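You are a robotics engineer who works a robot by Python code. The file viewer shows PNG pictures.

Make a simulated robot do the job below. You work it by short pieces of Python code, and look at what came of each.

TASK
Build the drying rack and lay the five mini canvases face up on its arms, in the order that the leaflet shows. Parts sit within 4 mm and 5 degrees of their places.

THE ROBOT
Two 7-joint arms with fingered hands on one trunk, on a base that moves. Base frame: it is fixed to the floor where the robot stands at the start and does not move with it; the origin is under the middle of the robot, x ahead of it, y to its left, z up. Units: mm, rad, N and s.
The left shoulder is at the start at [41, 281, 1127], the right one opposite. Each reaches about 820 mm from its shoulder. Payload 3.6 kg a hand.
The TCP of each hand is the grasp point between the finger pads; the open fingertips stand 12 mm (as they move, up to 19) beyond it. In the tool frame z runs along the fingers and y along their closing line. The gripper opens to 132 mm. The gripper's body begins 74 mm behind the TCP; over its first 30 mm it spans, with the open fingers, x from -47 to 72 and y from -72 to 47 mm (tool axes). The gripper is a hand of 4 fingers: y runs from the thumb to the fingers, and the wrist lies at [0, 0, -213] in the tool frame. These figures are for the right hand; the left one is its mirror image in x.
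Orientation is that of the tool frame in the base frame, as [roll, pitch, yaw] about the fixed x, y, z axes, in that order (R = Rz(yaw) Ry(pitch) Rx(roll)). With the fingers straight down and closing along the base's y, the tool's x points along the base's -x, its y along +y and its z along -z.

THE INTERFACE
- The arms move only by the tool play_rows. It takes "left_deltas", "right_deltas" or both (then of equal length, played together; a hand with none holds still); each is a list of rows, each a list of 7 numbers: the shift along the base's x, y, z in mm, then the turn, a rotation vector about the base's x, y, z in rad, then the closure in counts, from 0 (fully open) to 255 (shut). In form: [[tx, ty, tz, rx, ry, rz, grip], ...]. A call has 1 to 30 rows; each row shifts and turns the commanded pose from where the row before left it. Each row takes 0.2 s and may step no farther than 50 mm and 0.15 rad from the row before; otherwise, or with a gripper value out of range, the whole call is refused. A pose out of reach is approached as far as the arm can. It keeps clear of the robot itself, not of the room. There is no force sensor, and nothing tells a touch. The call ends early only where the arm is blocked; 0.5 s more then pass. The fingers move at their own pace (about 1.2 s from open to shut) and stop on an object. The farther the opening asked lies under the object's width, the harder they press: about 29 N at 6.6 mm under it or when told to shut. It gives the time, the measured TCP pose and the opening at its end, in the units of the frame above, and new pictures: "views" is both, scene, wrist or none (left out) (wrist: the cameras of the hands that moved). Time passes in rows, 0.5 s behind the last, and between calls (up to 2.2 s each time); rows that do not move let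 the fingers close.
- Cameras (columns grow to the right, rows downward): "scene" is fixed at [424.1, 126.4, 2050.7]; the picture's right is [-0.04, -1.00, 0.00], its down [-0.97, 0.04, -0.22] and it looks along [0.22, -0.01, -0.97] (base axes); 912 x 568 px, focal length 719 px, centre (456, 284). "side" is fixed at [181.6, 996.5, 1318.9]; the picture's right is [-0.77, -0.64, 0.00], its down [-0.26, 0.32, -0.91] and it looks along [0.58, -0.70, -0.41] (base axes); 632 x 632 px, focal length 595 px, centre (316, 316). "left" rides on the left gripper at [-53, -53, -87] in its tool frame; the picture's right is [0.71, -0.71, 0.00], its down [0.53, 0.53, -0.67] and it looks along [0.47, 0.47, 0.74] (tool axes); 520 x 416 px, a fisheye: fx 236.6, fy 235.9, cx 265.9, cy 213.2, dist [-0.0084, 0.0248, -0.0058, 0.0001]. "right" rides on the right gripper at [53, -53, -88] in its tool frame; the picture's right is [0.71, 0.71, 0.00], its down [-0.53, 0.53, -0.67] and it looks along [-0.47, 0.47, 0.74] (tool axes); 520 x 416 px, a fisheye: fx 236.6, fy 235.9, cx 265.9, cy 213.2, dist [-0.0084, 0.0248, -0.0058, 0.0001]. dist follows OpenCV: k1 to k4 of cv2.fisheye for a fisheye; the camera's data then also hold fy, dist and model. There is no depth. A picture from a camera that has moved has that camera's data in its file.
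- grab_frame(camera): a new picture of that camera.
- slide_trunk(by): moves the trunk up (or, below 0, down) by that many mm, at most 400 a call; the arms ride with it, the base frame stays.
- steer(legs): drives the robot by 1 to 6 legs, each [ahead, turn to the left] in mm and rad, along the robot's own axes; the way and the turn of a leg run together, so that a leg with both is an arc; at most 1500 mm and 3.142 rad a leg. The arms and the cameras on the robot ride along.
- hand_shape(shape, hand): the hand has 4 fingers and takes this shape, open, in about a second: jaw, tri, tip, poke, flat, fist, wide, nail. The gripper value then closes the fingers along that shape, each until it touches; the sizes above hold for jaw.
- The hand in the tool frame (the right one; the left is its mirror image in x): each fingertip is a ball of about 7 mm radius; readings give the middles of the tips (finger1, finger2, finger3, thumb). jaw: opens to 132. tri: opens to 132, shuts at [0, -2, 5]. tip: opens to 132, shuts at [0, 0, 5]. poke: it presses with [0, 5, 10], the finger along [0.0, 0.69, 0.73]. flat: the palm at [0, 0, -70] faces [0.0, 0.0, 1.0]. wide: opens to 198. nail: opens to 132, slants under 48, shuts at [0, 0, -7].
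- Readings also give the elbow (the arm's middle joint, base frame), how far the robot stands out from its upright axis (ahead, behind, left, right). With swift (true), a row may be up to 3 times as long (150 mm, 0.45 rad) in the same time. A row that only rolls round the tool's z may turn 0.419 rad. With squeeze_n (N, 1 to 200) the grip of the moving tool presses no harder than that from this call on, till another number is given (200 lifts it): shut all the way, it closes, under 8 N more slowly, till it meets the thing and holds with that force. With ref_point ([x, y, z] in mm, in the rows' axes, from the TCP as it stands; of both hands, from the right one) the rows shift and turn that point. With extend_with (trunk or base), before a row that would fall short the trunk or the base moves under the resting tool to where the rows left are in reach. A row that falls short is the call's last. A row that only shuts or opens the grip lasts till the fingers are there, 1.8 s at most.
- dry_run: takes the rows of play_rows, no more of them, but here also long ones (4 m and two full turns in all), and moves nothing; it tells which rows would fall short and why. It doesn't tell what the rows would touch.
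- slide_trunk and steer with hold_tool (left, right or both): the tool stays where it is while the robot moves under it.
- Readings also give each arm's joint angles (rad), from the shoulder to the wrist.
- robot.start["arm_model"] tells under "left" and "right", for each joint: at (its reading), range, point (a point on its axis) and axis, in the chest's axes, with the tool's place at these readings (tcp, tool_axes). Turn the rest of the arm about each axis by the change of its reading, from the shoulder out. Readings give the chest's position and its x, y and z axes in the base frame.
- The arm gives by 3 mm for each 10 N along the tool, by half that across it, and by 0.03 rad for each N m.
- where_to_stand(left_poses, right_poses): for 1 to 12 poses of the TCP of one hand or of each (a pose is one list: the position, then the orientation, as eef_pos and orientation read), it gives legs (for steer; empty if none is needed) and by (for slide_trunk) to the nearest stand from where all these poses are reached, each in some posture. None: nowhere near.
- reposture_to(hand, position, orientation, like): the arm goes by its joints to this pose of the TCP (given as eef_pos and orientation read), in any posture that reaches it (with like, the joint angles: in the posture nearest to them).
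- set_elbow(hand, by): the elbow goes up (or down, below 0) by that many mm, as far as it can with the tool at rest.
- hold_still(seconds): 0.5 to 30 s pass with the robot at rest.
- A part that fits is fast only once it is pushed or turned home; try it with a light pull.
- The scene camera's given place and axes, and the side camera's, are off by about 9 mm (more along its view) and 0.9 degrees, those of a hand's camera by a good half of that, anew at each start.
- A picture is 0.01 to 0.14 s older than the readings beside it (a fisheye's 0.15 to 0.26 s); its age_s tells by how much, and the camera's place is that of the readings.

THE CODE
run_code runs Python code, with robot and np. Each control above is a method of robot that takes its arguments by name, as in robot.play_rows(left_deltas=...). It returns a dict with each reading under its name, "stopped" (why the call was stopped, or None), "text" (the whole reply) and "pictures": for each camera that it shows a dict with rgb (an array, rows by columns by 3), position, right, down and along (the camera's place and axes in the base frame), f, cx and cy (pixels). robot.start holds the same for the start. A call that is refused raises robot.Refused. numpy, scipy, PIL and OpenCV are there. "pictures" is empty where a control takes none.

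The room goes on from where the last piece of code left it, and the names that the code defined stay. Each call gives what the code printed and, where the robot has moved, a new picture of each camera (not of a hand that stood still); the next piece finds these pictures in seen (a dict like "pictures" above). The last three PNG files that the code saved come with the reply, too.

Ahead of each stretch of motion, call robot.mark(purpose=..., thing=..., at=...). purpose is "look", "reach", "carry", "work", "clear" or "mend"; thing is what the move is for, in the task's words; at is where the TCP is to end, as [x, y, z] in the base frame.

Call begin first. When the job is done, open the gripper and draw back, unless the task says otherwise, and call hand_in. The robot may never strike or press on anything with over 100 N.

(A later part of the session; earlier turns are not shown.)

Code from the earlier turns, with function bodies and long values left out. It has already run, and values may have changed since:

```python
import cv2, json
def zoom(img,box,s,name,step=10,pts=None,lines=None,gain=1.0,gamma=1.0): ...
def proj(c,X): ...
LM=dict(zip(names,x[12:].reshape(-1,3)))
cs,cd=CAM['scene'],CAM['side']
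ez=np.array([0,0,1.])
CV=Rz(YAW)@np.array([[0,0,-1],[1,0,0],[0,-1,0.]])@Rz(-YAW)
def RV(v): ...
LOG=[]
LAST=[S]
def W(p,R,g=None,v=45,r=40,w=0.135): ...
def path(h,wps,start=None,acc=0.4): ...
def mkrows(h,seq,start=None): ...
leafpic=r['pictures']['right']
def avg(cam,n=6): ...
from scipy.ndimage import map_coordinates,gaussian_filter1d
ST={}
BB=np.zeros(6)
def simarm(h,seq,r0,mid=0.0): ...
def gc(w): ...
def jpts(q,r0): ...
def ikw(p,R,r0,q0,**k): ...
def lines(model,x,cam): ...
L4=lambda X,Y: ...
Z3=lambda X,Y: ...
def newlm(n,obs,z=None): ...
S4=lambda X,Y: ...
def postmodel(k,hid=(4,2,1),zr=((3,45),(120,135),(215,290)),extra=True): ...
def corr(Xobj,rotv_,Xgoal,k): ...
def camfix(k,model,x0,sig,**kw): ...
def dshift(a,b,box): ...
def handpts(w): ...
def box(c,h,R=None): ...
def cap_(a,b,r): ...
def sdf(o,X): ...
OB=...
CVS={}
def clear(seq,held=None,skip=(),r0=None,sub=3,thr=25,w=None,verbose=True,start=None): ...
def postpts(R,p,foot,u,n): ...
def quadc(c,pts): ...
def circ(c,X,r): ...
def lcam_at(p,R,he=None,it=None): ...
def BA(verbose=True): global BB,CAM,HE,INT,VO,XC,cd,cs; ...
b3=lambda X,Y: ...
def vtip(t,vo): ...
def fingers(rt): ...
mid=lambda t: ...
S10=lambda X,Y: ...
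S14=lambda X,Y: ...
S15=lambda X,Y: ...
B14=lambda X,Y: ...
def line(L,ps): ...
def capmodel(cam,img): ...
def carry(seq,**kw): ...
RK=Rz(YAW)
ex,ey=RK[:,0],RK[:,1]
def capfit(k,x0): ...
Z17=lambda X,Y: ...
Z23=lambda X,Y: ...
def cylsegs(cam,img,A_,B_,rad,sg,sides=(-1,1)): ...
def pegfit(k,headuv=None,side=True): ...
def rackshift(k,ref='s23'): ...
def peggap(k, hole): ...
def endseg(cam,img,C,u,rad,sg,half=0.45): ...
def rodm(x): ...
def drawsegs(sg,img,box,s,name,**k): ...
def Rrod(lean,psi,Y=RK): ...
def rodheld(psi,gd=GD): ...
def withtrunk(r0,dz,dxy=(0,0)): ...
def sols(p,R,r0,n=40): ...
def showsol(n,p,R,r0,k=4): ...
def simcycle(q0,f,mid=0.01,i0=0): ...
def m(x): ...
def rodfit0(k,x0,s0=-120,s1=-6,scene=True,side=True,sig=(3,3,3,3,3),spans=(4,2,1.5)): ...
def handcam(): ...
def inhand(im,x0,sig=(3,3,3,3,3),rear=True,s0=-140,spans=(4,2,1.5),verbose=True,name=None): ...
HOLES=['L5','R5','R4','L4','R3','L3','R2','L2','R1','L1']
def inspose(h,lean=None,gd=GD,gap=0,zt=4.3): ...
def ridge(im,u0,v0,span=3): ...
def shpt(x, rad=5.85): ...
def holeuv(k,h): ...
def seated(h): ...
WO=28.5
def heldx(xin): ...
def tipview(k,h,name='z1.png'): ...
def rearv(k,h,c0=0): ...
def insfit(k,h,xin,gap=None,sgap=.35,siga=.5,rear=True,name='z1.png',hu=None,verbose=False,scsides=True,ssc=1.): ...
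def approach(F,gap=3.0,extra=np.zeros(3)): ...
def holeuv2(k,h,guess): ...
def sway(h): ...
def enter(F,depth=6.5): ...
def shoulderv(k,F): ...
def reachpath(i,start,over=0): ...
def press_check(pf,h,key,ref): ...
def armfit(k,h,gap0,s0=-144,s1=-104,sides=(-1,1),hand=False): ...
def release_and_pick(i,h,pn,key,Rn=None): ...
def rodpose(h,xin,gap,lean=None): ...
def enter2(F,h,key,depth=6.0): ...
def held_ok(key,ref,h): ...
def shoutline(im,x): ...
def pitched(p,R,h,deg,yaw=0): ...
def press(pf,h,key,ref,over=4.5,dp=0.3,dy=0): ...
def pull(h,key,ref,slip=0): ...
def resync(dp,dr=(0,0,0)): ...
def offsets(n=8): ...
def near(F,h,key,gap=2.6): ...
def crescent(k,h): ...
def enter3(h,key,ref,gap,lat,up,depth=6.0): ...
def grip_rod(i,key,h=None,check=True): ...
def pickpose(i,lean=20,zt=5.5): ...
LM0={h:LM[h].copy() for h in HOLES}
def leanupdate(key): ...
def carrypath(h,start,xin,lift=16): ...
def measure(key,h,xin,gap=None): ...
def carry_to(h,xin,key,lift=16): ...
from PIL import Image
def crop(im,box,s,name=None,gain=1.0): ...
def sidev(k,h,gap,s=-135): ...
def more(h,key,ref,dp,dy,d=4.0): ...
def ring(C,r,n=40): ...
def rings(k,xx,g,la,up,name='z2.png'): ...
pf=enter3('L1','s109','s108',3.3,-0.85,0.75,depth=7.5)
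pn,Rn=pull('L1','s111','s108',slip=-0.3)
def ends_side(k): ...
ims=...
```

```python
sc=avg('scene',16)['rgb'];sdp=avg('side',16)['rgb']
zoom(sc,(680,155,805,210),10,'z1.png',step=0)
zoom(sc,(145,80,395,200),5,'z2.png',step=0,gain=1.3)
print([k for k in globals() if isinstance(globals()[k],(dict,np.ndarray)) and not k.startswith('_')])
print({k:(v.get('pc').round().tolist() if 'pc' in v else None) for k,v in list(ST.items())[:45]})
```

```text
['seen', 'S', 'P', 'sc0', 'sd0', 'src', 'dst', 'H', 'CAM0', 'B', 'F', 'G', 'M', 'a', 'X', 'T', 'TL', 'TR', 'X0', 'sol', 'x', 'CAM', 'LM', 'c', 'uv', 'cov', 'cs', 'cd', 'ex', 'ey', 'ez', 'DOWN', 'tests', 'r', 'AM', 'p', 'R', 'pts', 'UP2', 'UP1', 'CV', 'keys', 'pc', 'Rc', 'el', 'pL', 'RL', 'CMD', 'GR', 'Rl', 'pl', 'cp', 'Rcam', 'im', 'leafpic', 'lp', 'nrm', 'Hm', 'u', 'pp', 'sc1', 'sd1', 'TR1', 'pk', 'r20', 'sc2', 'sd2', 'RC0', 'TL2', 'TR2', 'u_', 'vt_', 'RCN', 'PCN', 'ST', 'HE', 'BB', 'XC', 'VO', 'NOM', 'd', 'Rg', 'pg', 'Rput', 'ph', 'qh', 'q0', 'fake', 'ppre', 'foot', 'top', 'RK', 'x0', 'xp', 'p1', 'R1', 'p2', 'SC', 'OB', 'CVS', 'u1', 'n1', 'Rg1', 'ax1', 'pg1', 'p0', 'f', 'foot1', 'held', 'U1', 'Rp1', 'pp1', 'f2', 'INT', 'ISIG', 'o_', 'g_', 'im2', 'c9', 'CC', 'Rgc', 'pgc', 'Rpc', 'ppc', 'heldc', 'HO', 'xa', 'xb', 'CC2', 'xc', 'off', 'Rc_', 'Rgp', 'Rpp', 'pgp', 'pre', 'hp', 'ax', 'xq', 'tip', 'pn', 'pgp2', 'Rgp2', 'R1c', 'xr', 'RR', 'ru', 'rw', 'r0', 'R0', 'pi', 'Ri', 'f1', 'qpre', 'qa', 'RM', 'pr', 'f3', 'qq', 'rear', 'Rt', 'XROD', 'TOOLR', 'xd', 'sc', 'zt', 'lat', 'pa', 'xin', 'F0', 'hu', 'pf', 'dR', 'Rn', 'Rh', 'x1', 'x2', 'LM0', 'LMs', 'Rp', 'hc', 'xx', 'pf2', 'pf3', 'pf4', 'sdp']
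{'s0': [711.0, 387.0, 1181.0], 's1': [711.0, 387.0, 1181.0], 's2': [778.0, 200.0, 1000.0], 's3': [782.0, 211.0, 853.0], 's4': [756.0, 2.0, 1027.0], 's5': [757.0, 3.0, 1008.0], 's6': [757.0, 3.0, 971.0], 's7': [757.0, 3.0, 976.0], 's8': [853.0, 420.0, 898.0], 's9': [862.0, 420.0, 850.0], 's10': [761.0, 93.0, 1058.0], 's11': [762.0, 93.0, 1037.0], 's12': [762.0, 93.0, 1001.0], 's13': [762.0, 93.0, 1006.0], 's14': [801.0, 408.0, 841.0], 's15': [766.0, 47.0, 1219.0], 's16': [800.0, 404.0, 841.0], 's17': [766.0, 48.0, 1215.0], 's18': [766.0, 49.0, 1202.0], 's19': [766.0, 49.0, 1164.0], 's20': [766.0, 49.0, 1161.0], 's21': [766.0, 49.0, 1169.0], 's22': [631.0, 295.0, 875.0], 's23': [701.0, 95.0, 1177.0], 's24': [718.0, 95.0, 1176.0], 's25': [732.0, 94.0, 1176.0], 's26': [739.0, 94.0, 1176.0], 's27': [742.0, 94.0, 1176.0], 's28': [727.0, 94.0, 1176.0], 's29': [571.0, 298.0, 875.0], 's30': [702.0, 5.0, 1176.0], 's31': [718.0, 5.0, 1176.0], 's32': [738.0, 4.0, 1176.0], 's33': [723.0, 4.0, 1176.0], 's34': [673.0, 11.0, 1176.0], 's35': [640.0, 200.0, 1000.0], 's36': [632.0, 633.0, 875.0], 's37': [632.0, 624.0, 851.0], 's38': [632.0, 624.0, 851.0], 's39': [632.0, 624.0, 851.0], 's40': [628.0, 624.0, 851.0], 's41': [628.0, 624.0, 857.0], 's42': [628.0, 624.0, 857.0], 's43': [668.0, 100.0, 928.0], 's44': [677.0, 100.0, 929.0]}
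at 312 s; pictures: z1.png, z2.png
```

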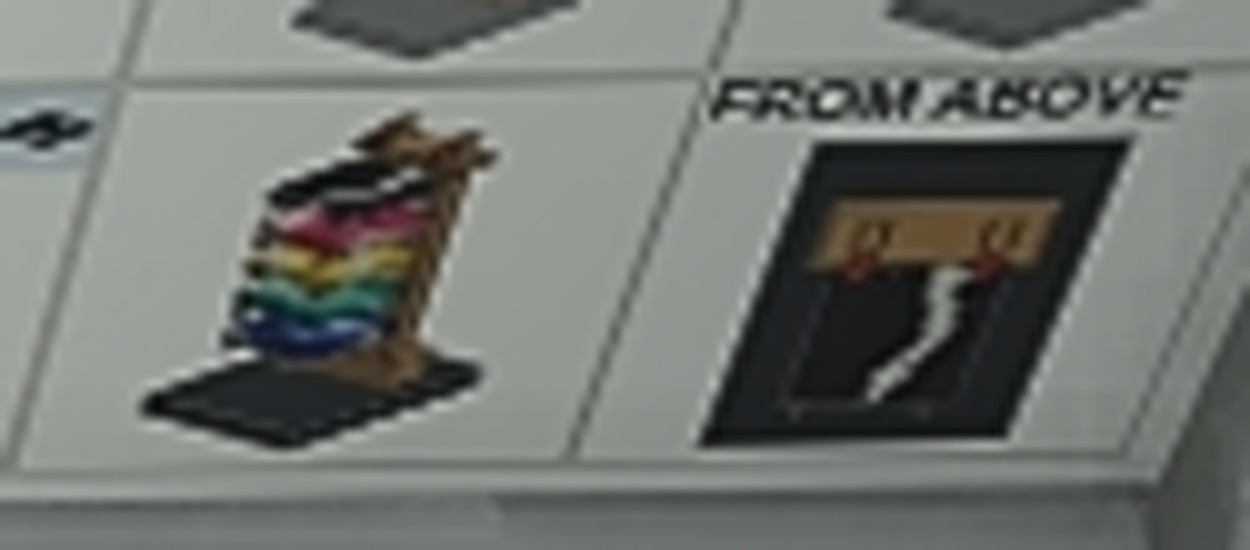

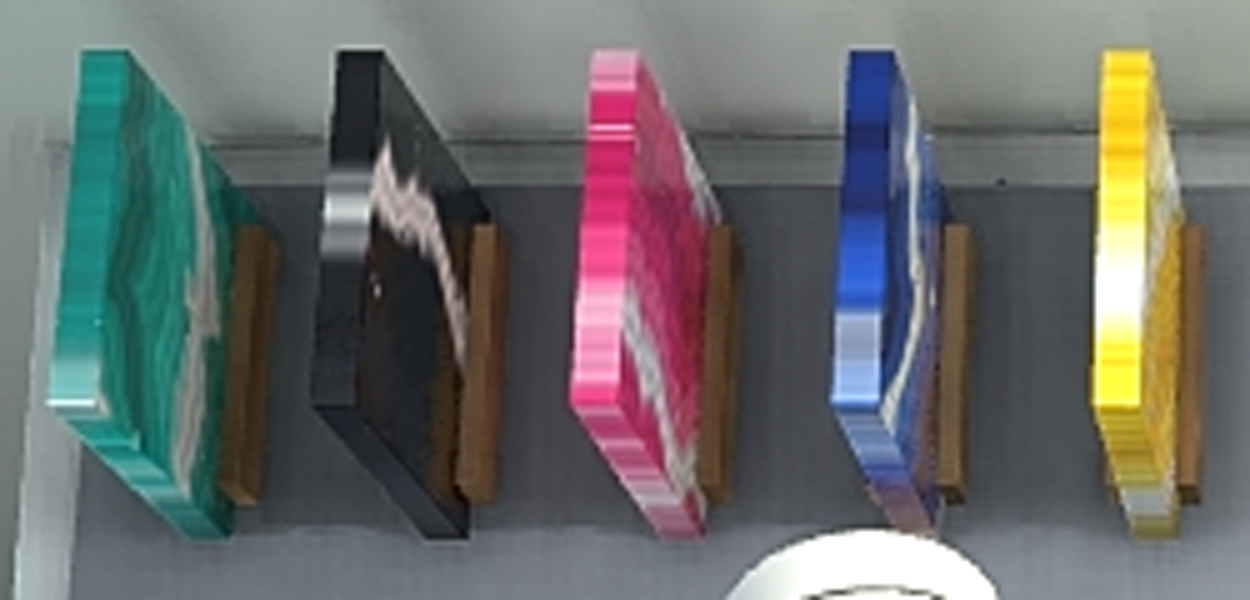

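```python
print(CVS); print(CV); print({k:OB[k] for k in OB if k in('blue','teal','table','wall','slab','block','holder','railF','railN','leaflet','cap')}); print(list(OB))
def rectify(cam,img,O,a,b,w,h,s=3):
    U,V=np.meshgrid(np.arange(w*s)/s-w/2,np.arange(h*s)/s-h/2);X=O+U[...,None]*a+V[...,None]*b
    uv=proj(cam,X.reshape(-1,3)).reshape(h*s,w*s,2).astype(np.float32)
    return cv2.remap(img.astype(np.uint8),uv[...,0],uv[...,1],cv2.INTER_CUBIC)
C=np.array([957.1,502.2,891.8])
# as it will lie: picture right = -y(rack), picture down = front. standing: top edge -> front, +x -> +y
A=rectify(cs,np.clip(sc*1.4,0,255),C-7.5*ey,-ex,ez,140,140)
src=np.float32([[812,143],[1133,138],[1005,436],[697,445]])/10+[680,155]-0.5
Hm_=cv2.getPerspectiveTransform(src.astype(np.float32),np.float32([[0,0],[420,0],[420,600],[0,600]]))
B_=cv2.warpPerspective(np.clip(sc*1.4,0,255).astype(np.uint8),Hm_,(420,600),flags=cv2.INTER_CUBIC)
Image.fromarray(np.hstack([np.vstack([A,np.zeros((180,420,3),np.uint8)]),B_])).save('z1.png')
```

```text
{'teal': array([959.41, 587.46, 891.15]), 'black': array([957.08, 502.2 , 891.15]), 'pink': array([954.01, 417.19, 891.16]), 'blue': array([951.43, 332.1 , 891.15]), 'yel': array([948.77, 247.07, 891.16])}
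[[ 0.03 -0.   -1.  ]
 [ 1.   -0.03  0.03]
 [-0.03 -1.    0.  ]]
{'table': ('b', array([790. ,  80. , 727.4]), array([268., 600., 100.]), array([[ 1.  ,  0.04,  0.  ],
       [-0.04,  1.  , -0.  ],
       [-0.  ,  0.  ,  1.  ]])), 'wall': ('b', array([1160.,    0., 1000.]), array([ 100., 2000., 1000.]), array([[ 1.  ,  0.04,  0.  ],
       [-0.04,  1.  , -0.  ],
       [-0.  ,  0.  ,  1.  ]])), 'slab': ('b', array([714.09,  48.96, 833.8 ]), array([137.5, 110. ,  15. ]), array([[ 1.  ,  0.04,  0.  ],
       [-0.04,  1.  , -0.  ],
       [-0.  ,  0.  ,  1.  ]])), 'block': ('b', array([766.59,  46.96, 868.8 ]), array([30., 80., 20.]), array([[ 1.  ,  0.04,  0.  ],
       [-0.04,  1.  , -0.  ],
       [-0.  ,  0.  ,  1.  ]])), 'cap': ('b', array([ 766.43,   47.35, 1161.5 ]), array([25. , 75. ,  7.5]), array([[ 1.  ,  0.04,  0.  ],
       [-0.04,  1.  , -0.  ],
       [-0.  ,  0.  ,  1.  ]])), 'holder': ('b', array([601.2 , 296.04, 839.75]), array([42. , 12. , 12.5]), array([[ 1.  ,  0.04,  0.  ],
       [-0.04,  1.  , -0.  ],
       [-0.  ,  0.  ,  1.  ]])), 'leaflet': ('b', array([ 915., -298.,  950.]), array([  5., 212., 155.]), array([[ 0.87,  0.04,  0.5 ],
       [-0.03,  1.  , -0.02],
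       [-0.5 ,  0.  ,  0.87]])), 'teal': ('b', array([959.41, 587.46, 891.15]), array([63.5,  7.5, 63.5]), array([[ 1.  ,  0.04,  0.  ],
       [-0.04,  1.  , -0.  ],
       [-0.  ,  0.  ,  1.  ]])), 'blue': ('b', array([951.43, 332.1 , 891.15]), array([63.5,  7.5, 63.5]), array([[ 1.  ,  0.04,  0.  ],
       [-0.04,  1.  , -0.  ],
       [-0.  ,  0.  ,  1.  ]])), 'railF': ('b', array([682.31, 480.63, 836.7 ]), array([  6. , 158. ,   9.3]), array([[ 1.  ,  0.03,  0.  ],
       [-0.03,  1.  , -0.  ],
       [-0.  ,  0.  ,  1.  ]])), 'railN': ('b', array([588.86, 483.65, 836.7 ]), array([  6. , 158. ,   9.3]), array([[ 1.  ,  0.03,  0.  ],
       [-0.03,  1.  , -0.  ],
       [-0.  ,  0.  ,  1.  ]]))}
['table', 'wall', 'slab', 'block', 'postR', 'cap', 'holder', 'leaflet', 'teal', 'black', 'pink', 'blue', 'yel', 'postL', 'pegL', 'railF', 'railN', 'pegR', 'armL5', 'armR5', 'armR4', 'armL4', 'armR3', 'armL3', 'armR2', 'armL2', 'armR1']
at 312 s; pictures: z1.png
```

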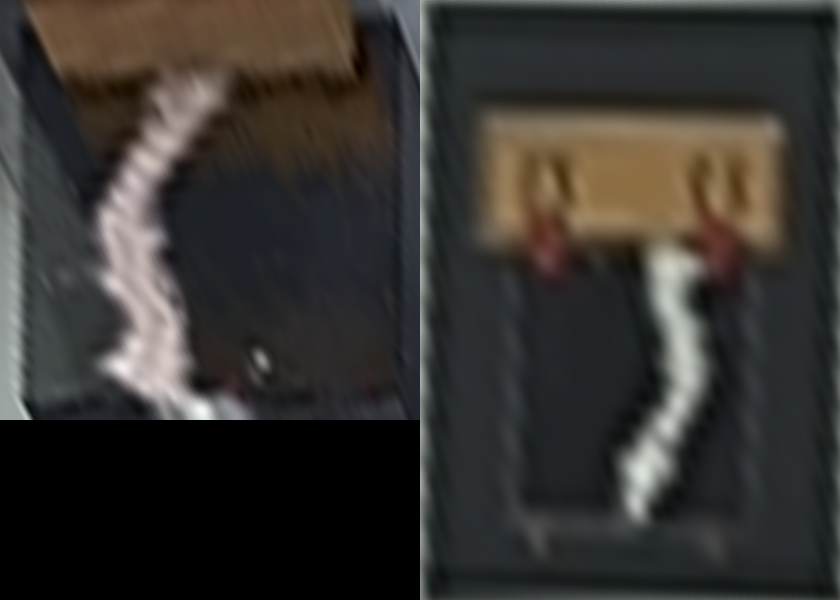

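```python
print(np.array(fingers(14.5*1.414)).round(1))
r0=LAST[0];print(r0['chest position'],r0['chest axes'],jpts(np.array(r0['left_joint angles']),r0)[2].round())
P_=jpts(np.array(r0['left_joint angles']),r0)[2];print(np.linalg.norm(P_[3]-P_[1]),np.linalg.norm(P_[5]-P_[3]))
def toolR(z,cam):
    """tool z along z, hand camera toward cam"""
    z=np.array(z,float);z/=np.linalg.norm(z);c=np.array(cam,float);c=c-z*(c@z);c/=np.linalg.norm(c);b=np.cross(z,c)
    # camera direction in the tool is (-1,-1)/sqrt2 ; z x cam = (1,-1)/sqrt2
    x=(-c+b)/2**.5;y=(-c-b)/2**.5;return np.c_[x,y,z]
CB=RK@np.array([[0,0,1],[-1,0,0],[0,-1,0.]])@RK.T   # standing -> lying: +x->-y, +y->-z, +z->+x
print(CB@ex,CB@ey,CB@ez,np.linalg.det(CB))
for nm,cam in [('cam up/back',ez),('cam face/top',-ey)]:
  for dz in (0,-150,-300):
    f=withtrunk(r0,dz);print('====',nm,dz)
    Rk=toolR(ex,cam)
    for n in ['yel','blue','teal']: showsol(n,CVS[n]-60*ex+[0,0,28],Rk,f,k=2)
    for lv in '51':
        Cc=(LM0['L'+lv]+LM0['R'+lv])/2-73.5*ex+[0,0,13.5]
        showsol('level'+lv,Cc+CB@(-60*ex+28*ez),CB@Rk,f,k=2)
Image.fromarray(leafpic['rgb']).resize((1040,832),Image.BICUBIC).save('z1.png')
```

```text
[[ 34.  -76.    9. ]
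 [ 36.1 -68.    9. ]
 [ 38.3 -59.9   9. ]
 [ 40.4 -51.9   9. ]
 [ 42.5 -43.9   9. ]
 [ 44.7 -35.9   9. ]
 [ 46.8 -27.8   9. ]
 [ 46.8 -27.8   8. ]
 [ 44.4 -23.8   8. ]
 [ 41.9 -19.7   8. ]
 [ 39.5 -15.7   8. ]
 [ 37.1 -11.6   8. ]
 [ 34.6  -7.5   8. ]
 [ 32.2  -3.5   8. ]
 [ 32.2  -3.5   8. ]
 [ 28.3  -0.6   7.7]
 [ 24.4   2.2   7.3]
 [ 20.5   5.    7. ]]
[189.9, 314.5, 1361.5] [[0.7209, -0.693, -0.0018], [0.693, 0.7209, -0.0004], [0.0016, -0.001, 1.0]] [[ 352.  456. 1363.]
 [ 404.  500. 1364.]
 [ 447.  503. 1281.]
 [ 566.  486. 1096.]
 [ 617.  412. 1132.]
 [ 685.  273. 1253.]
 [ 681.  229. 1221.]]
313.33178171667663 289.44974081309624
[-0.04 -1.    0.  ] [-0.  0. -1.] [ 1.   -0.04  0.  ] 0.9999999999999998
==== cam up/back 0
yel
     [ 0.52  0.44 -1.09  0.81 -0.88 -1.31 -1.63] m 0.69 elb [ 592.  451. 1118.]
     [ 0.34  0.24 -0.4   0.8   1.64  1.04  1.39] m 0.64 elb [ 535.  449. 1084.]
blue
     [ 0.15  0.41 -0.42  1.06  1.72  1.01  1.38] m 0.81 elb [ 530.  533. 1079.]
     [ 0.49  0.7  -1.36  1.07 -0.69 -1.45 -1.51] m 0.56 elb [ 627.  517. 1144.]
teal
     [-0.2   0.84 -0.51  1.13  1.75  1.    1.88] m 0.96 elb [ 531.  689. 1145.]
     [-0.26  0.66 -0.16  1.13 -1.7  -0.8  -1.27] m 0.89 elb [ 491.  677. 1117.]
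level5
     [ 0.44  0.64 -1.04  0.99  0.35  0.78 -1.89] m 0.95 elb [ 616.  512. 1133.]
     [ 0.74  0.7  -1.73  0.99 -2.02 -1.    0.94] m 0.83 elb [ 659.  469. 1181.]
level1
     [ 0.26  0.86 -0.51  1.77 -0.62  0.28 -0.86] m 0.74 elb [ 625.  596. 1164.]
     [ 0.58  1.13 -1.06  1.79  0.95  0.37 -2.2 ] m 0.73 elb [ 685.  586. 1253.]
==== cam up/back -150
yel
     [ 0.23  0.44 -0.41  1.55  2.08  1.15  0.77] m 0.79 elb [556. 520. 940.]
     [ 0.24  0.46 -0.42  1.55 -1.06 -1.16 -2.36] m 0.64 elb [559. 521. 942.]
blue
     [ 0.11  0.75 -0.51  1.72 -0.91 -1.25 -2.22] m 0.76 elb [580. 608. 978.]
     [ 0.11  0.74 -0.5   1.72  2.22  1.24  0.91] m 0.64 elb [578. 608. 977.]
teal
     [-0.47  0.53  0.34  1.77 -1.15 -0.42 -2.11] m 0.68 elb [423. 705. 971.]
     [-0.08  1.51 -0.99  1.79 -0.78 -1.38 -1.32] m 0.63 elb [ 617.  726. 1169.]
level5
     [ 0.13  0.51 -0.21  1.63 -1.14  0.6  -0.66] m 0.89 elb [552. 560. 944.]
     [ 0.24  0.78 -0.54  1.63 -0.46  0.37 -1.13] m 0.88 elb [610. 586. 994.]
level1
     [ 0.34  0.38  0.15  2.03 -1.83  0.99  0.24] m 0.49 elb [575. 492. 952.]
     [ 0.55  1.23 -0.62  2.04 -1.02  0.06 -0.03] m 0.47 elb [ 687.  610. 1135.]
==== cam up/back -300
yel
     [ 0.29  0.26 -0.07  1.92  2.25  1.1   0.11] m 0.60 elb [538. 472. 782.]
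     [ 0.69  1.03 -0.94  1.94 -0.41 -1.69 -2.29] m 0.32 elb [694. 545. 951.]
blue
     [ 0.39  1.2  -0.7   2.11 -0.44 -1.59 -2.27] m 0.40 elb [668. 630. 955.]
     [ 0.12  0.63 -0.12  2.09  2.47  1.23  0.31] m 0.40 elb [571. 590. 814.]
teal
     [-0.75  1.06  0.41  2.12 -0.55 -0.82 -2.2 ] m 0.39 elb [480. 795. 965.]
     [ 1.17  0.18  2.18  2.16  0.52 -1.51  0.76] m 0.35 elb [633. 314. 941.]
level5
     [ 0.25  0.3   0.16  1.97 -1.79  0.99  0.05] m 0.55 elb [542. 493. 783.]
     [ 0.34  0.99 -0.42  1.97 -1.28  0.24  0.  ] m 0.54 elb [654. 603. 905.]
level1
     [ 0.66  0.97 -0.09  2.05  1.41 -0.71 -2.36] m 0.46 elb [696. 545. 956.]
     [ 0.71  0.44  0.27  2.05 -1.94  1.26  0.61] m 0.46 elb [646. 423. 877.]
==== cam face/top 0
yel
     [ 0.49  0.43 -1.02  0.81  2.2   1.29 -0.08] m 0.66 elb [ 587.  453. 1113.]
     [ 0.34  0.22 -0.35  0.8   1.59  1.01 -0.18] m 0.62 elb [ 531.  447. 1082.]
blue
     [ 0.1   0.16  0.04  1.06  1.25  0.74 -0.16] m 0.56 elb [ 478.  497. 1059.]
     [ 0.44  0.68 -1.25  1.07  2.37  1.41  0.02] m 0.49 elb [ 618.  524. 1136.]
teal
     [-0.15  0.91 -0.66  1.13  1.87  1.08  0.33] m 0.92 elb [ 548.  688. 1156.]
     [-0.27  0.55  0.04  1.13  1.23  0.67  0.34] m 0.88 elb [ 470.  661. 1100.]
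level5
     [ 0.66  0.7  -1.55  0.99 -2.2  -0.92 -0.58] m 0.66 elb [ 650.  484. 1169.]
     [ 0.23  0.33 -0.23  0.97  2.36 -0.87  0.23] m 0.50 elb [ 536.  499. 1080.]
level1
     [ 0.19  0.72 -0.34  1.77  2.08 -0.41  1.04] m 0.75 elb [ 596.  585. 1131.]
     [ 0.23  0.8  -0.44  1.77 -0.84  0.33 -2.26] m 0.74 elb [ 613.  592. 1150.]
==== cam face/top -150
yel
     [ 0.22  0.4  -0.35  1.55 -1.1  -1.11  2.31] m 0.69 elb [545. 515. 934.]
     [ 0.17  0.08  0.    1.54  1.79  0.78 -0.97] m 0.49 elb [475. 465. 911.]
blue
     [ 0.12  0.77 -0.54  1.73  2.24  1.27 -0.63] m 0.62 elb [585. 609. 982.]
     [ 0.09  0.7  -0.46  1.72 -0.94 -1.2   2.46] m 0.54 elb [569. 606. 969.]
teal
     [-0.38  0.33  0.53  1.77 -0.94 -0.2   2.2 ] m 0.73 elb [403. 653. 936.]
     [-0.31  0.21  0.66  1.78 -0.27 -0.11  1.41] m 0.61 elb [398. 618. 920.]
level5
     [ 0.12  0.4  -0.1   1.62 -1.3   0.71 -2.17] m 0.80 elb [530. 543. 930.]
     [ 0.16  0.62 -0.33  1.63  2.2  -0.49  0.79] m 0.66 elb [575. 573. 962.]
level1
     [ 0.33  0.76 -0.12  2.03 -1.68  0.59 -1.23] m 0.49 elb [ 631.  566. 1009.]
     [ 0.36  0.26  0.24  2.03 -1.88  1.12 -1.38] m 0.48 elb [557. 463. 943.]
==== cam face/top -300
yel
     [ 0.29  0.25 -0.06  1.92  2.25  1.1  -1.46] m 0.60 elb [536. 470. 782.]
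     [ 0.29  0.29 -0.09  1.92 -0.88 -1.13  1.71] m 0.60 elb [544. 477. 785.]
blue
     [ 0.11  0.41  0.03  2.09  2.43  1.08 -1.46] m 0.42 elb [531. 550. 782.]
     [ 0.16  0.84 -0.27  2.1  -0.61 -1.37  2.07] m 0.42 elb [608. 616. 856.]
teal
     [-0.58  0.76  0.53  2.13 -0.36 -0.66  2.04] m 0.38 elb [449. 758. 881.]
     [-0.4   0.49  0.68  2.14 -0.04 -0.59  1.45] m 0.37 elb [435. 692. 812.]
level5
     [ 0.28  0.19  0.24  1.97 -1.84  1.1  -1.56] m 0.55 elb [525. 466. 777.]
     [ 0.28  0.82 -0.25  1.97  1.65 -0.42  1.68] m 0.55 elb [629. 588. 864.]
level1
     [ 0.66  0.79  0.04  2.05  1.35 -0.89  2.31] m 0.46 elb [684. 509. 920.]
     [ 0.69  0.51  0.22  2.05 -1.91  1.19 -0.93] m 0.46 elb [655. 441. 882.]
at 312 s; pictures: z1.png
```

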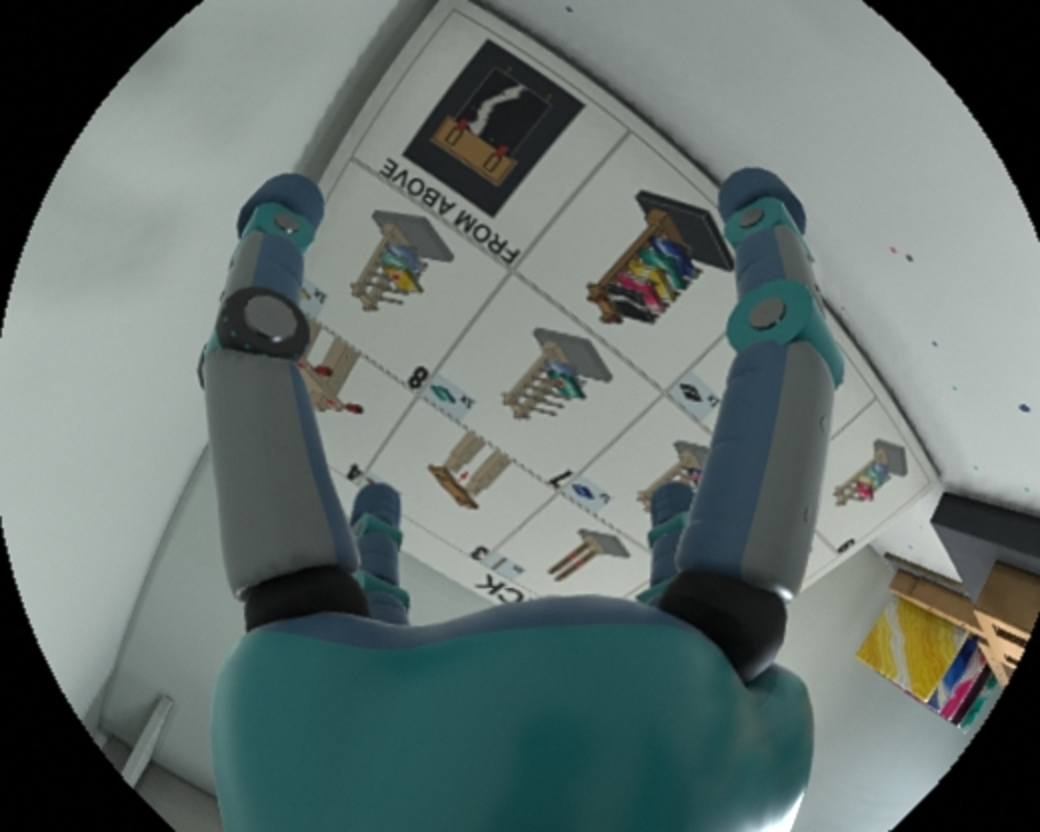

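```python
seated('L1')
WC=43;BITE=6.5;HG=25
RKP=toolR(ex,ez)
def cvpick(n,h=HG,bite=BITE): return CVS[n]+(-63.5+bite-5)*ex+h*ez-BB[:3],RKP
r0=LAST[0]
pg,Rg=cvpick('blue')
qb,e=ikw(pg-70*ex+[0,0,8],Rg,r0,np.array([0.1,0.3,-0.2,1.2,1.6,0.9,1.35]));print(qb,e,jpts(qb,r0)[2].round())
pa=pn-42*Rn[:,2]-6*ex+[0,60,5];qa,e=ikw(pa,Rn,r0,np.array(r0['left_joint angles']));print(pa,qa,e)
for t in np.linspace(0,1,7):
    q=qa+(qb-qa)*t;p,R,pts=jpts(q,r0);print(q.round(2),p.round(),R[:,2].round(2),'wrist',pts[5].round())
for qm in [[-0.1,0.5,0,1.6,1.2,0,0.8],[-0.2,0.55,0,1.65,1.2,0,0.8],[-0.15,0.45,0.05,1.7,1.2,0,0.8]]:
    p,R,pts=jpts(np.array(qm),r0);print(qm,p.round(),R[:,2].round(2),'elbow',pts[3].round(),'wrist',pts[5].round())
for i,L in enumerate(LOG):
    q=np.array(L['r']['left_joint angles'])
    if i<25 or i%12==0: print(i,q.round(2),L['cmd']['left'][0].round())
```

```text
[-0.07  0.25 -0.27  1.31  1.53  0.97  1.25] 0.00011095497427504597 [[ 352.  456. 1363.]
 [ 399.  506. 1363.]
 [ 410.  527. 1272.]
 [ 452.  551. 1057.]
 [ 501.  494.  997.]
 [ 606.  346.  924.]
 [ 661.  344.  924.]]
[ 669.63  195.31 1157.3 ] [ 0.16  0.49  0.14  2.21  1.13 -1.47  0.4 ] 0.0009548873106928071
[ 0.16  0.49  0.14  2.21  1.13 -1.47  0.4 ] [ 670.  195. 1157.] [-0.06 -0.82 -0.57] wrist [ 683.  369. 1279.]
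[ 0.12  0.45  0.07  2.06  1.19 -1.07  0.54] [ 695.  151. 1158.] [-0.01 -0.95 -0.31] wrist [ 697.  353. 1225.]
[ 0.08  0.41  0.    1.91  1.26 -0.66  0.68] [ 738.  132. 1146.] [ 0.17 -0.98 -0.09] wrist [ 700.  341. 1165.]
[ 0.05  0.37 -0.06  1.76  1.33 -0.25  0.83] [ 786.  143. 1111.] [ 0.44 -0.9   0.05] wrist [ 693.  334. 1102.]
[ 0.01  0.33 -0.13  1.61  1.4   0.15  0.97] [ 826.  184. 1055.] [ 0.71 -0.7   0.08] wrist [ 674.  332. 1039.]
[-0.03  0.29 -0.2   1.46  1.46  0.56  1.11] [840. 252. 987.] [ 0.92 -0.4   0.04] wrist [644. 336. 979.]
[-0.07  0.25 -0.27  1.31  1.53  0.97  1.25] [819. 338. 924.] [ 1.   -0.04 -0.  ] wrist [606. 346. 924.]
[-0.1, 0.5, 0, 1.6, 1.2, 0, 0.8] [ 874.  287. 1027.] [ 0.73 -0.68 -0.07] elbow [ 501.  616. 1088.] wrist [ 719.  431. 1042.]
[-0.2, 0.55, 0, 1.65, 1.2, 0, 0.8] [ 859.  322. 1010.] [ 0.73 -0.67 -0.12] elbow [ 486.  647. 1097.] wrist [ 704.  466. 1037.]
[-0.15, 0.45, 0.05, 1.7, 1.2, 0, 0.8] [ 860.  293. 1052.] [ 0.74 -0.67 -0.01] elbow [ 480.  618. 1082.] wrist [ 702.  435. 1054.]
0 [ 0.7   1.65 -0.17  2.11 -1.22  1.89 -0.8 ] [ 326.  415. 1062.]
1 [ 0.69  1.65 -0.17  2.11 -1.23  1.88 -0.8 ] [ 326.  415. 1062.]
2 [ 0.8   0.84 -0.89  1.37  1.14 -1.44 -1.05] [782. 211. 853.]
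3 [ 1.26  0.21 -1.58  1.07 -0.04 -1.85 -0.36] [ 756.    2. 1027.]
4 [ 1.23  0.19 -1.6   1.02 -0.06 -1.82 -0.33] [ 757.    3. 1008.]
5 [ 1.17  0.11 -1.62  0.87 -0.09 -1.75 -0.29] [757.   3. 971.]
6 [ 1.18  0.12 -1.61  0.89 -0.09 -1.76 -0.29] [757.   3. 976.]
7 [ 1.17  0.12 -1.61  0.88 -0.09 -1.75 -0.29] [757.   3. 974.]
8 [ 0.22  1.21 -0.32  1.7   1.06 -1.42  0.27] [853. 420. 898.]
9 [ 0.25  1.12 -0.39  1.54  1.02 -1.36  0.18] [862. 420. 850.]
10 [ 1.14  0.62 -1.5   1.74 -0.25 -1.97 -0.46] [ 761.   93. 1058.]
11 [ 1.1   0.55 -1.47  1.63 -0.26 -2.   -0.47] [ 762.   93. 1037.]
12 [ 1.05  0.5  -1.5   1.54 -0.3  -1.96 -0.42] [ 762.   93. 1001.]
13 [ 1.05  0.5  -1.49  1.55 -0.29 -1.96 -0.42] [ 762.   93. 1006.]
14 [ 1.05  0.5  -1.5   1.54 -0.29 -1.96 -0.42] [ 762.   93. 1004.]
15 [ 0.43  1.32 -0.82  1.67  1.31 -1.19 -1.21] [801. 408. 841.]
16 [ 1.8   0.55 -1.25  0.61  1.68 -1.84 -1.17] [ 766.   47. 1219.]
17 [ 0.86  1.42 -1.45  1.68  1.48 -0.93 -1.14] [800. 404. 841.]
18 [ 1.79  0.57 -1.27  0.65  1.69 -1.83 -1.15] [ 766.   48. 1215.]
19 [ 1.76  0.59 -1.26  0.71  1.69 -1.81 -1.12] [ 766.   49. 1202.]
20 [ 1.69  0.61 -1.25  0.8   1.67 -1.75 -1.08] [ 766.   49. 1164.]
21 [ 1.69  0.61 -1.25  0.81  1.66 -1.74 -1.07] [ 766.   49. 1161.]
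22 [ 1.7   0.61 -1.25  0.79  1.66 -1.76 -1.08] [ 766.   49. 1169.]
23 [ 1.69  0.61 -1.25  0.8   1.66 -1.75 -1.07] [ 766.   49. 1166.]
24 [ 0.96  1.19 -1.45  2.14  1.16 -1.19 -0.4 ] [631. 295. 875.]
36 [ 2.02  0.22 -2.2   1.45  0.94 -1.74  0.04] [ 723.    4. 1176.]
48 [ 0.26  0.3  -0.2   1.49  0.81 -1.03  0.09] [697.  99. 930.]
60 [ 0.35  0.16 -0.2   1.44  0.81 -0.94  0.08] [664.  11. 978.]
72 [ 0.16  0.26 -0.11  1.66  0.92 -1.04  0.  ] [673. 101. 976.]
84 [-0.52  0.58  0.08  1.9   0.88 -1.17 -0.18] [630. 469. 850.]
96 [-0.48  0.55  0.04  1.95  0.81 -1.22 -0.08] [629. 439. 859.]
108 [ 0.26  0.32 -0.05  1.88  0.9  -1.28  0.26] [ 686.  100. 1080.]
120 [ 0.51  0.22 -0.15  1.75  0.75 -1.29  0.41] [ 667.   10. 1127.]
at 312 s; pictures: none, as the robot has not moved
```

```python
from scipy.interpolate import CubicSpline
rel=[(pn,Rn,255),(pn,Rn,gc(WO))]
pa=pn-42*Rn[:,2]-6*ex+[0,55,4];qa,e=ikw(pa,Rn,r0,np.array(r0['left_joint angles']))
pb_=pg-75*ex+[0,0,14];qb,e=ikw(pb_,Rg,r0,np.array([-0.1,0.3,-0.15,1.3,1.45,0.9,1.35]),mid=0.0)
qm=np.array([-0.28,0.5,0.1,1.9,1.25,0,0.85])
sp=CubicSpline([0,.58,1],[qa,qm,qb],bc_type='natural')
wp=[W(pn-42*Rn[:,2]-6*ex,Rn,gc(WO),v=28,r=16),W(pa,Rn,r=30)]
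for t in np.linspace(0,1,9)[1:-1]:
    p,R,pts=jpts(sp(t),r0);print(sp(t).round(2),p.round(),R[:,2].round(2),'wrist',pts[5].round());wp.append(W(p,R,gc(WO+(WC-WO)*t),r=60,w=0.14))
wp+=[W(pb_,Rg,gc(WC),r=40,w=0.14),W(pg-45*ex,Rg,v=35,r=10),W(pg-24*ex,Rg,v=20)]
s=path('left',wp,start=rel[-1]);print(len(s))
f=clear(s,start=rel[-1],skip=('armL1',),thr=45)
for mid in (0,0.01,0.05):
    A_=simarm('left',s,r0,mid);print(mid,A_[-1][0].round(2),'max step',np.abs(np.diff([a[0] for a in A_],axis=0)).max(0).round(2))
for q,a in zip(s,A_): print(q[0].round(),a[0].round(2))
print(robot.dry_run(left_deltas=mkrows('left',(rel+s)[:30]))['text'])
```

```text
[ 0.03  0.51  0.15  2.16  1.13 -1.14  0.49] [ 705.  200. 1149.] [ 0.07 -0.91 -0.42] wrist [ 689.  393. 1238.]
[-0.1   0.54  0.16  2.12  1.16 -0.81  0.59] [ 744.  224. 1143.] [ 0.25 -0.93 -0.26] wrist [ 690.  423. 1199.]
[-0.2   0.54  0.15  2.06  1.18 -0.5   0.68] [ 782.  259. 1135.] [ 0.44 -0.89 -0.12] wrist [ 688.  449. 1160.]
[-0.26  0.53  0.13  1.97  1.22 -0.19  0.78] [ 816.  299. 1120.] [ 0.62 -0.78  0.01] wrist [ 684.  466. 1118.]
[-0.28  0.48  0.08  1.85  1.27  0.1   0.89] [ 841.  335. 1091.] [ 0.78 -0.62  0.09] wrist [ 676.  467. 1071.]
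[-0.25  0.4   0.    1.71  1.33  0.38  1.  ] [ 852.  355. 1044.] [ 0.9  -0.42  0.12] wrist [ 661.  445. 1019.]
[-0.18  0.3  -0.09  1.53  1.39  0.64  1.11] [844. 356. 986.] [ 0.97 -0.22  0.08] wrist [637. 403. 970.]
24
rows 24 {('hand', 'cap'): (27.6, 0), ('hand', 'postL'): (37.3, 0), ('hand', 'pegL'): (14.7, 0), ('hand', 'armL2'): (28.3, 0), ('hand', 'blue'): (14.7, 23), ('hand', 'pink'): (43.1, 18), ('arm', 'railF'): (7.7, 23), ('arm', 'railN'): (15.8, 21), ('hand', 'holder'): (19.1, 22), ('hand', 'railN'): (25.8, 21), ('arm', 'table'): (23.5, 22), ('arm', 'holder'): (9.1, 22), ('hand', 'table'): (33.5, 22), ('hand', 'railF'): (17.7, 23)} 
 margins [0.98 0.02 1.56 0.32 0.02 0.6  2.09] ikerr 27.4 qend [ 0.29 -0.33  1.01  1.15  2.8  -0.49 -0.89] elbow [ 413.  379. 1075.]
0 [ 0.28 -0.32  0.98  1.15  2.84 -0.49 -0.91] max step [0.1  0.07 0.09 0.17 0.43 0.08 0.35]
0.01 [ 0.29 -0.33  1.01  1.15  2.8  -0.49 -0.89] max step [0.1  0.1  0.13 0.17 0.41 0.09 0.34]
0.05 [ 0.35 -0.35  1.14  1.15  2.6  -0.52 -0.77] max step [0.12 0.21 0.14 0.17 0.37 0.13 0.31]
[ 672.  110. 1134.] [ 0.32  0.45 -0.09  2.01  0.98 -1.31  0.44]
[ 670.  128. 1147.] [ 0.3   0.55 -0.1   2.07  1.04 -1.29  0.5 ]
[ 670.  167. 1155.] [ 0.21  0.67 -0.05  2.16  1.14 -1.25  0.52]
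[ 682.  193. 1154.] [ 0.1   0.71  0.01  2.19  1.19 -1.14  0.53]
[ 697.  199. 1151.] [ 0.04  0.7   0.04  2.17  1.19 -1.02  0.56]
[ 714.  206. 1148.] [-0.02  0.67  0.07  2.15  1.18 -0.92  0.58]
[ 731.  216. 1145.] [-0.07  0.63  0.1   2.13  1.17 -0.82  0.61]
[ 748.  229. 1142.] [-0.12  0.59  0.13  2.11  1.17 -0.73  0.62]
[ 764.  243. 1139.] [-0.16  0.55  0.15  2.09  1.18 -0.63  0.63]
[ 781.  259. 1134.] [-0.19  0.5   0.18  2.06  1.2  -0.54  0.64]
[ 796.  276. 1128.] [-0.22  0.46  0.19  2.02  1.23 -0.44  0.64]
[ 810.  292. 1121.] [-0.24  0.43  0.2   1.98  1.28 -0.33  0.63]
[ 822.  308. 1111.] [-0.26  0.41  0.19  1.94  1.37 -0.21  0.6 ]
[ 833.  323. 1099.] [-0.27  0.4   0.17  1.89  1.64 -0.09  0.4 ]
[ 841.  335. 1084.] [-0.23  0.19  0.3   1.84  1.76 -0.19  0.21]
[ 847.  345. 1067.] [-0.18  0.03  0.42  1.79  1.85 -0.25  0.07]
[ 850.  352. 1046.] [-0.12 -0.11  0.53  1.72  1.95 -0.29 -0.06]
[ 849.  355. 1023.] [-0.05 -0.23  0.66  1.66  2.05 -0.33 -0.18]
[844. 355. 997.] [ 0.04 -0.34  0.79  1.59  2.15 -0.38 -0.31]
[835. 350. 970.] [ 0.1  -0.38  0.88  1.51  2.35 -0.4  -0.5 ]
[821. 342. 942.] [ 0.12 -0.38  0.87  1.42  2.72 -0.42 -0.81]
[839. 337. 919.] [ 0.22 -0.38  0.96  1.24  2.81 -0.48 -0.89]
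[857. 336. 916.] [ 0.3  -0.36  1.06  1.17  2.7  -0.51 -0.82]
[865. 336. 916.] [ 0.35 -0.35  1.14  1.15  2.6  -0.52 -0.77]
left hand would fall short: row 22, 23 (row 22: the arm would meet the robot's body; short by 29.0 mm and 0.14 rad; another posture of the arm reaches the last pose; with extend_with the robot looks for a place from which the rows are in reach)
left fingertips at the last pose, as now bent (base frame): [[873.0, 344.0, 926.0], [873.0, 344.0, 906.0], [871.0, 324.0, 906.0], [872.0, 325.0, 926.0]]
at 312 s; pictures: scene, side
```

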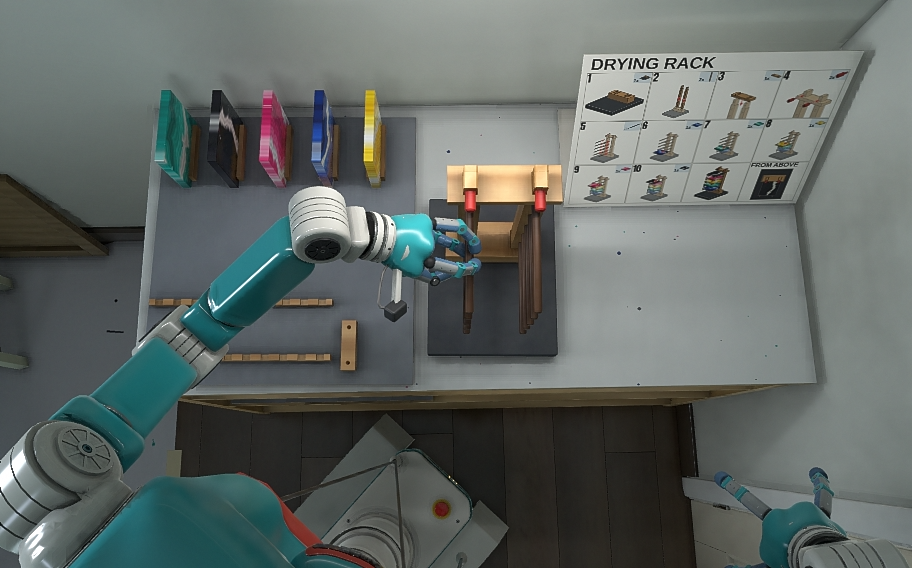

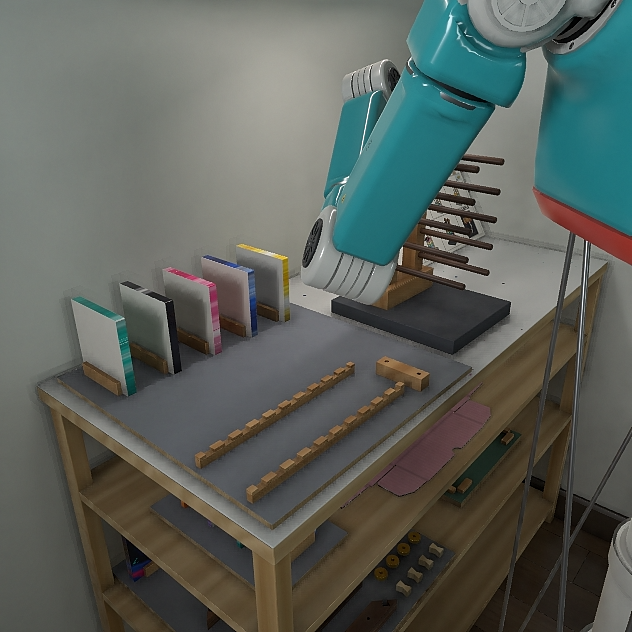

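```python
Ra=RV(np.radians(14)*ez)@RV(np.radians(-10)*ex)@Rn;pa=np.array([680,275,1135.])
wp=[W(pn-42*Rn[:,2]-6*ex,Rn,gc(WO),v=28,r=16),W(pn-42*Rn[:,2]-6*ex+[0,45,2],Rn,r=30),W(pa,Ra,gc(WC))]
s=path('left',wp,start=rel[-1]);print(len(s),Ra[:,2])
f=clear(s,start=rel[-1],skip=('armL1',),thr=45)
print(robot.dry_run(left_deltas=mkrows('left',rel+s))['text'])
pb_=pg-70*ex+[0,0,40];qb,e=ikw(pb_,Rg,r0,np.array([-0.1,0.4,-0.2,1.4,1.55,0.9,1.2]),mid=0.0);print(qb,jpts(qb,r0)[2][3])
for q0 in [f['left_joint angles'],np.array([0,0.35,0.3,2.2,1.0,-1.4,0.2]),np.array([0,0.9,-0.1,2.2,1.3,-1.0,0.6])]:
    qa,e=ikw(pa,Ra,r0,q0);print('qa',qa,jpts(qa,r0)[2][3].round())
    seq=[(*jpts(qa+(qb-qa)*t,r0)[:2],gc(WC)) for t in np.linspace(0,1,13)]
    best={}
    for p,R,g in seq:
        H_=handpts(WC);X=p+H_[:,:3]@R.T
        for n,o in OB.items():
            d=(sdf(o,X)-H_[:,3]).min()
            if d<best.get(n,90):best[n]=round(float(d))
    print(best,[p.round().tolist() for p,R,g in seq[::2]])
```

```text
7 [ 0.15 -0.89 -0.42]
rows 7 {('hand', 'cap'): (27.6, 0), ('hand', 'postL'): (37.3, 0), ('hand', 'pegL'): (14.6, 0), ('hand', 'armL2'): (28.0, 0)} 
 margins [0.91 0.79 2.28 0.18 1.69 0.61 2.56] ikerr 0.0 qend [-0.24  0.48  0.29  2.33  1.18 -1.12  0.3 ] elbow [ 466.  648. 1092.]
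every row is in reach
left fingertips at the last pose, as now bent (base frame): [[674.0, 264.0, 1143.0], [694.0, 267.0, 1142.0], [692.0, 277.0, 1124.0], [672.0, 272.0, 1125.0]]
[-0.11  0.25 -0.24  1.47  1.6   0.93  1.11] [ 442.33  561.48 1057.72]
qa [-0.24  0.48  0.29  2.33  1.18 -1.12  0.3 ] [ 466.  648. 1092.]
{'cap': 90, 'blue': 44, 'yel': 58, 'holder': 55, 'pink': 78, 'railF': 73, 'railN': 56, 'table': 74} [[680.0, 275.0, 1135.0], [716.0, 244.0, 1142.0], [757.0, 233.0, 1134.0], [796.0, 239.0, 1109.0], [824.0, 261.0, 1065.0], [833.0, 295.0, 1011.0], [819.0, 338.0, 956.0]]
qa [-0.17  0.27  0.4   2.34  1.13 -1.34  0.2 ] [ 442.  592. 1065.]
{'cap': 72, 'postL': 84, 'blue': 44, 'yel': 58, 'holder': 55, 'pink': 78, 'railF': 73, 'railN': 56, 'table': 74} [[680.0, 275.0, 1135.0], [714.0, 237.0, 1146.0], [753.0, 219.0, 1142.0], [791.0, 222.0, 1117.0], [820.0, 244.0, 1071.0], [831.0, 283.0, 1013.0], [819.0, 338.0, 956.0]]
qa [-0.32  0.87  0.11  2.33  1.2  -0.72  0.5 ] [ 521.  719. 1168.]
{'yel': 62, 'blue': 42, 'pink': 71, 'holder': 55, 'railF': 73, 'railN': 56, 'table': 74} [[680.0, 275.0, 1135.0], [723.0, 257.0, 1140.0], [768.0, 257.0, 1133.0], [808.0, 269.0, 1108.0], [834.0, 291.0, 1066.0], [838.0, 315.0, 1013.0], [819.0, 338.0, 956.0]]
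at 312 s; pictures: scene, side
```

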